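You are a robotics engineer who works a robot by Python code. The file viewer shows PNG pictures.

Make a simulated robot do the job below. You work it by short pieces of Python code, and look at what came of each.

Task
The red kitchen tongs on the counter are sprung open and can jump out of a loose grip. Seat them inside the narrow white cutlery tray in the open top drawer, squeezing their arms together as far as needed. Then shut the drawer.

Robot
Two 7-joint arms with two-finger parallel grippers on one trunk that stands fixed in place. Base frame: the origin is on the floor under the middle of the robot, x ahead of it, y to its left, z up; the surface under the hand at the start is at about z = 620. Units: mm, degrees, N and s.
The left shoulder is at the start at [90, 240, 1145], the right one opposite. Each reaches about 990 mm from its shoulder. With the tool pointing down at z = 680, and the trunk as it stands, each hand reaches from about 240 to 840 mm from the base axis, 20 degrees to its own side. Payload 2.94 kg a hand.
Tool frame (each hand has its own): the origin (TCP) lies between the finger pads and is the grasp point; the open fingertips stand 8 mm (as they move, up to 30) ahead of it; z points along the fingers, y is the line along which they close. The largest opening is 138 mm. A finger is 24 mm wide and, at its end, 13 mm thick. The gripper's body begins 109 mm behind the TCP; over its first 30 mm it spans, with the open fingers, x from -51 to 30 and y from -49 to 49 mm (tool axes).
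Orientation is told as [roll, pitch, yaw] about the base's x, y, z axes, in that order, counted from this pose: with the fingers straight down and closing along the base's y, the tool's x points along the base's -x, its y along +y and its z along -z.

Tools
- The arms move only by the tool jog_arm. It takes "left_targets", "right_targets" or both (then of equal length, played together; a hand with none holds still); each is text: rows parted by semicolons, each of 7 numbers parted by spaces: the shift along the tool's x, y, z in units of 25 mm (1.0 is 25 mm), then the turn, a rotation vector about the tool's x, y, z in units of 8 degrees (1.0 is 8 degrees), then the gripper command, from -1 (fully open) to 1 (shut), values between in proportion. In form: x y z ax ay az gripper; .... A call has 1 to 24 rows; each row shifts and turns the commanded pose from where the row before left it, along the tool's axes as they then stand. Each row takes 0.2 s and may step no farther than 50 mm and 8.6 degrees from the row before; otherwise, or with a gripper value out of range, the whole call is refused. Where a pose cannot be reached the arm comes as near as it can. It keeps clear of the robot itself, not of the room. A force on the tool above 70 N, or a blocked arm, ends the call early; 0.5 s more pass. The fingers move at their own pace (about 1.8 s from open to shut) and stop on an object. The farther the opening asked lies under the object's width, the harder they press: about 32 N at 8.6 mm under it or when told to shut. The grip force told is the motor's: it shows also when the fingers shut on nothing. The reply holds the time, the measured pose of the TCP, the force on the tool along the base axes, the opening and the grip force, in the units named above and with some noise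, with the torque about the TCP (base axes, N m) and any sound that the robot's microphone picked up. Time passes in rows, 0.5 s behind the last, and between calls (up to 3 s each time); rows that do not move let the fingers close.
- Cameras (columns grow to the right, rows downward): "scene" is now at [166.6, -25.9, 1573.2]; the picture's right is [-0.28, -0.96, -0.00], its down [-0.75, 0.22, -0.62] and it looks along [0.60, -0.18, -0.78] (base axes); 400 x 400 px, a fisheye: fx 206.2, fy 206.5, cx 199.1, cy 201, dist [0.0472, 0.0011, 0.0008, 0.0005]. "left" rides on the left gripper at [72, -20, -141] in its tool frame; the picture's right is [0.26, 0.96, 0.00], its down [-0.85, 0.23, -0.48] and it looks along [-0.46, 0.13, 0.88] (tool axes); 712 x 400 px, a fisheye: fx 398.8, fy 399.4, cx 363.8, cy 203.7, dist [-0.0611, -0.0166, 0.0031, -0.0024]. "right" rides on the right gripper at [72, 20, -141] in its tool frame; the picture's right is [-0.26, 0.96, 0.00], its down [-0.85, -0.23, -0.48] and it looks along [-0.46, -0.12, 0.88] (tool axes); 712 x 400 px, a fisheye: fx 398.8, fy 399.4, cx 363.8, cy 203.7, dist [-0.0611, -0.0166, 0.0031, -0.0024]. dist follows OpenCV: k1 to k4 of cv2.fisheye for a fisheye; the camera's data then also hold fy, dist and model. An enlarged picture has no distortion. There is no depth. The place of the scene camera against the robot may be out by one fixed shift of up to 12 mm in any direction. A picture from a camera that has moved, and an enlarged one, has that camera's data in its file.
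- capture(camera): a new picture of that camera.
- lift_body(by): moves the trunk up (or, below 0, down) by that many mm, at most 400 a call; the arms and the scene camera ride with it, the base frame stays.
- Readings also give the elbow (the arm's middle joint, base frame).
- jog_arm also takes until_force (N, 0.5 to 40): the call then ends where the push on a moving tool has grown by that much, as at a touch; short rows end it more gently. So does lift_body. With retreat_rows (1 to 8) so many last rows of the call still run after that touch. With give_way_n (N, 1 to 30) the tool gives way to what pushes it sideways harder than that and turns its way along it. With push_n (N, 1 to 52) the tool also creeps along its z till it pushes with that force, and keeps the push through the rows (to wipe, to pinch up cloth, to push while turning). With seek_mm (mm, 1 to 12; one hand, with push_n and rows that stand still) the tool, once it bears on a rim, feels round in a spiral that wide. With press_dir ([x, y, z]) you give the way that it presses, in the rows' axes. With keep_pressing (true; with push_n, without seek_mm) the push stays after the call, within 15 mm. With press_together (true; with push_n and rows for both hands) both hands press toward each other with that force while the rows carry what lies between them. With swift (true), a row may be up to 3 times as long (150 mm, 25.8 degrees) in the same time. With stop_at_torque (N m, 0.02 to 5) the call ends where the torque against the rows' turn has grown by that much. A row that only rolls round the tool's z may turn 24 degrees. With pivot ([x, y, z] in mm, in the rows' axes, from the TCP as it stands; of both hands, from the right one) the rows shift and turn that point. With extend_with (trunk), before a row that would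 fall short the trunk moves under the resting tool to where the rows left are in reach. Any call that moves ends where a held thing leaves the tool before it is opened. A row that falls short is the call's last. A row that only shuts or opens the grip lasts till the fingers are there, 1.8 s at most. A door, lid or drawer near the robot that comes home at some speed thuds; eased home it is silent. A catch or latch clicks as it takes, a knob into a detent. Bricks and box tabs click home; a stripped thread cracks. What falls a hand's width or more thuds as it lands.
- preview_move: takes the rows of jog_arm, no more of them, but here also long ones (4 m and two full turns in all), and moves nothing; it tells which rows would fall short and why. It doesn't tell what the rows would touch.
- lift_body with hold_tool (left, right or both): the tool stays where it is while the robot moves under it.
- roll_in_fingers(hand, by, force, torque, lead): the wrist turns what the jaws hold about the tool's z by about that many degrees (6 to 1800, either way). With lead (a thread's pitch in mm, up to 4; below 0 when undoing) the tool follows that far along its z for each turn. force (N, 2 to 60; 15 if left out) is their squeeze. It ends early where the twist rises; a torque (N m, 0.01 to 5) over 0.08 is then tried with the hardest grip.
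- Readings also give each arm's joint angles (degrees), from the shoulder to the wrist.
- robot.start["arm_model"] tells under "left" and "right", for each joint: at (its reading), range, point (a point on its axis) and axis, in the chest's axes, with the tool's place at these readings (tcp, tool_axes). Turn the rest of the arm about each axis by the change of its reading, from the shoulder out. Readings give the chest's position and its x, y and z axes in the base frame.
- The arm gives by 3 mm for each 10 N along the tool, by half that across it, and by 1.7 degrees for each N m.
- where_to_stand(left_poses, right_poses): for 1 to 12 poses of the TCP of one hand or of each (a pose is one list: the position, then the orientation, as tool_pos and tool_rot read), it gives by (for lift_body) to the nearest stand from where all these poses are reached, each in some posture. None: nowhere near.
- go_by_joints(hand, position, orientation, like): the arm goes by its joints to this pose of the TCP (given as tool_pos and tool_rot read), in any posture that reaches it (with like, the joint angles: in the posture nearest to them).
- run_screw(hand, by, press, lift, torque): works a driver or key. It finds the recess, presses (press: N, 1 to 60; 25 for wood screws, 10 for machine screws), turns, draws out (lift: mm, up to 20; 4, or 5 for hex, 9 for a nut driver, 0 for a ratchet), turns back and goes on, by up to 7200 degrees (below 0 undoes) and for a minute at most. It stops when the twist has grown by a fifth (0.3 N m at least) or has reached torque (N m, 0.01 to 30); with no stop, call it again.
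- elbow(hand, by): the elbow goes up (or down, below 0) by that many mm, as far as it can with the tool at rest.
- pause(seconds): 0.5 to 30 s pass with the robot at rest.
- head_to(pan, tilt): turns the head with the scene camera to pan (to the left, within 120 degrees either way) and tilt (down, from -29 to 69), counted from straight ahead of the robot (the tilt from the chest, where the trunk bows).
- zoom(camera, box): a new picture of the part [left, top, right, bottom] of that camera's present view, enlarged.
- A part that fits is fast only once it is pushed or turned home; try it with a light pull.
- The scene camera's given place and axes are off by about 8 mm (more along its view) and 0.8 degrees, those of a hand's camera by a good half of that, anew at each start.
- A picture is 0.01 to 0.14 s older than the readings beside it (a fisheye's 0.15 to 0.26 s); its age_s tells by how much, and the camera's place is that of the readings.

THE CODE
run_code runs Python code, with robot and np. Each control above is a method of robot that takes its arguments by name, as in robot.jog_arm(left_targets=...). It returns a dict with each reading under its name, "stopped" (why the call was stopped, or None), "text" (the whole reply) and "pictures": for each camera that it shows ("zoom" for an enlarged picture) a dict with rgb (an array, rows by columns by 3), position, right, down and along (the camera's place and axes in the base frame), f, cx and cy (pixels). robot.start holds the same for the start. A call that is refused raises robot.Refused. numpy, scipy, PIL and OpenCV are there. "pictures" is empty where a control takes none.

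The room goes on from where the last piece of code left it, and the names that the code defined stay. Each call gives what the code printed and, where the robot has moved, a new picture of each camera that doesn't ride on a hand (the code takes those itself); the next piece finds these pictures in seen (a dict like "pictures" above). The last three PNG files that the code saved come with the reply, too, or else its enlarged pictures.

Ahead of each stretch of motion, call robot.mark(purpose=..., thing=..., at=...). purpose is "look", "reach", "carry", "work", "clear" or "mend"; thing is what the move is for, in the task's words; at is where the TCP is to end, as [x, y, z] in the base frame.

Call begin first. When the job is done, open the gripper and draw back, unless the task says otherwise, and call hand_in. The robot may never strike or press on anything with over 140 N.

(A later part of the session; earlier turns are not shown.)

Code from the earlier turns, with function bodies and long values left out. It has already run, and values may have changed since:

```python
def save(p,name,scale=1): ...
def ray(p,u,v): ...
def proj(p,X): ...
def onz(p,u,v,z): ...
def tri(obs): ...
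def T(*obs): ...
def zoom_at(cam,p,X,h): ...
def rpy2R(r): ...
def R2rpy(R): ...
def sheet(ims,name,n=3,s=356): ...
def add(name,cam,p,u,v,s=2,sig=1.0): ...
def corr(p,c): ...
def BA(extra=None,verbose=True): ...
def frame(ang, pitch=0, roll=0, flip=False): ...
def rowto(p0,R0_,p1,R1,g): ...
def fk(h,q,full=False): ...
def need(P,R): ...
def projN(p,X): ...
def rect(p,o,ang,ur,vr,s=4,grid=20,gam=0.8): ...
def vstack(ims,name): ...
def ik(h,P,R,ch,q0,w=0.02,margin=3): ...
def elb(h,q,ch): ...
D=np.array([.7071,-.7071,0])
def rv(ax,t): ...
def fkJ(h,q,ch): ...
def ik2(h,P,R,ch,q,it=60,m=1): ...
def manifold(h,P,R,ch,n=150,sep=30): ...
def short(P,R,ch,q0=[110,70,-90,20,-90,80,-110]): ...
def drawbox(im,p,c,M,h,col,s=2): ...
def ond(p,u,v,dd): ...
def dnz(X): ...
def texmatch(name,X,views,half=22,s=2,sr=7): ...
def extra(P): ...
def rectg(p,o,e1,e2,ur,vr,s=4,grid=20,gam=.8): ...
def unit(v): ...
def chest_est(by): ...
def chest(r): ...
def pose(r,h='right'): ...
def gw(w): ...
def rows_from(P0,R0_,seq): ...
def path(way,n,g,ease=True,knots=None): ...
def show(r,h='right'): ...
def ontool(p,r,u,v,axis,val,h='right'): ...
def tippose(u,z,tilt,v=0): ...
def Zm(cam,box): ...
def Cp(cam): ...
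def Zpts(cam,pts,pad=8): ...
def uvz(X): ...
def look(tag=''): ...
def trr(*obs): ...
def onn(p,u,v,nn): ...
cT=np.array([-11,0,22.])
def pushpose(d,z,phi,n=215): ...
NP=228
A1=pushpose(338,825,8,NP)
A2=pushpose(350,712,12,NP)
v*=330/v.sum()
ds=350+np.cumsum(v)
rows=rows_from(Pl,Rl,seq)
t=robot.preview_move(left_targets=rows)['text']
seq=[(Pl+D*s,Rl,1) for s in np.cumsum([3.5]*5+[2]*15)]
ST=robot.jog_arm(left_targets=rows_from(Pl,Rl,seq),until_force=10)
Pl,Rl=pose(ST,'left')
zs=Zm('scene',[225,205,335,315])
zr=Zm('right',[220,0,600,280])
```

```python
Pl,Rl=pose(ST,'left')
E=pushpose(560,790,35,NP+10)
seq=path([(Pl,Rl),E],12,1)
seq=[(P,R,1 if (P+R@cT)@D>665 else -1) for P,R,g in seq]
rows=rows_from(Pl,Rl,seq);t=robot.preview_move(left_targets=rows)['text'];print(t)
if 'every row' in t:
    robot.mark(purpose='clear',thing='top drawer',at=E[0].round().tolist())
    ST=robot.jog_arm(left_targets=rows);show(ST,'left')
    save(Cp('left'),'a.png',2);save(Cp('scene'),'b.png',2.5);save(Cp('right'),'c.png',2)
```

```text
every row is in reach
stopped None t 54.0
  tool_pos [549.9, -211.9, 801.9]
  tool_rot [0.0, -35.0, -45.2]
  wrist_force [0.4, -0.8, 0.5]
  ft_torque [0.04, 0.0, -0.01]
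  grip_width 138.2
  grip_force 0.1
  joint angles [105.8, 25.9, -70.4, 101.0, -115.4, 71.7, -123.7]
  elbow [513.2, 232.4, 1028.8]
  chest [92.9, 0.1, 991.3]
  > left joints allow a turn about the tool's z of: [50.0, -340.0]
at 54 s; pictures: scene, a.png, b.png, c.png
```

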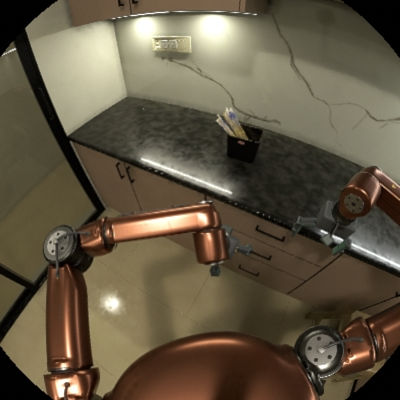

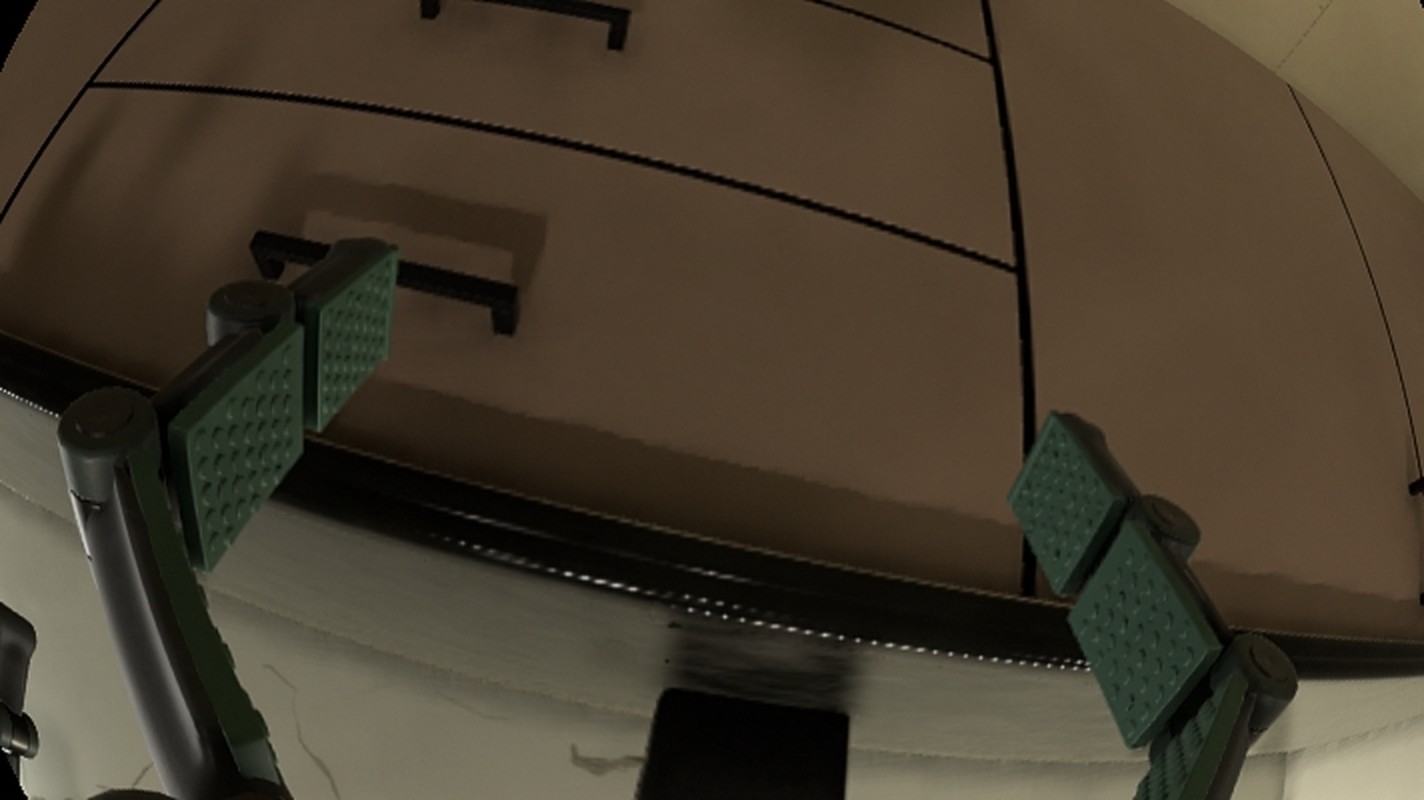

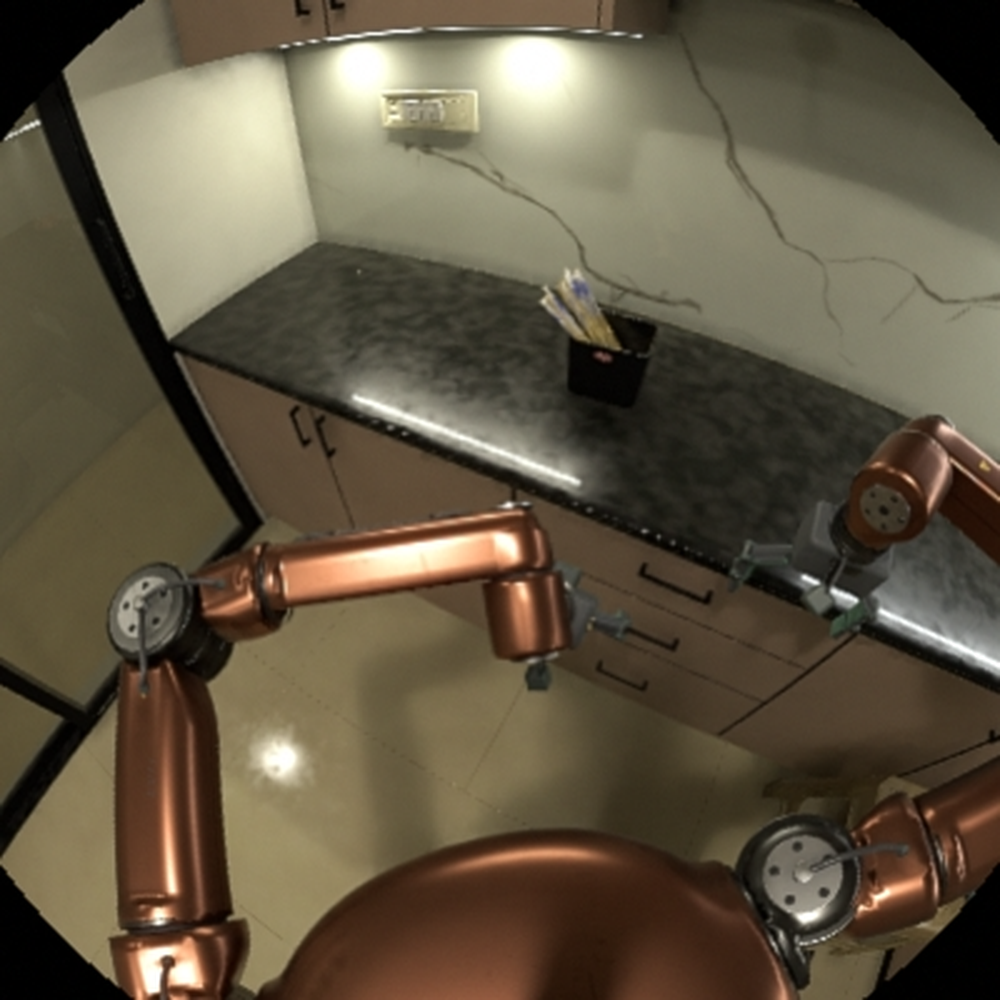

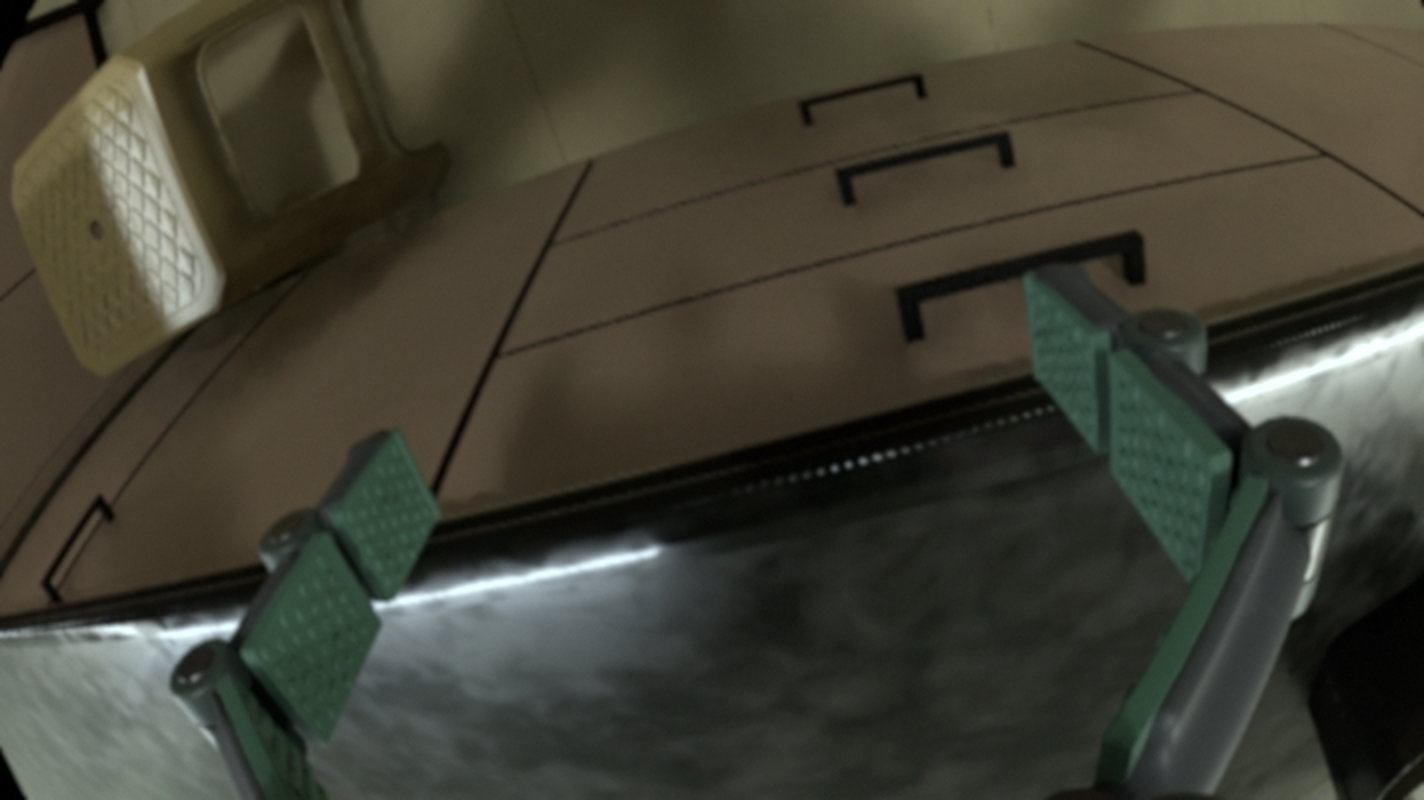

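Request:
hand_in()

```text
Handed in.
```

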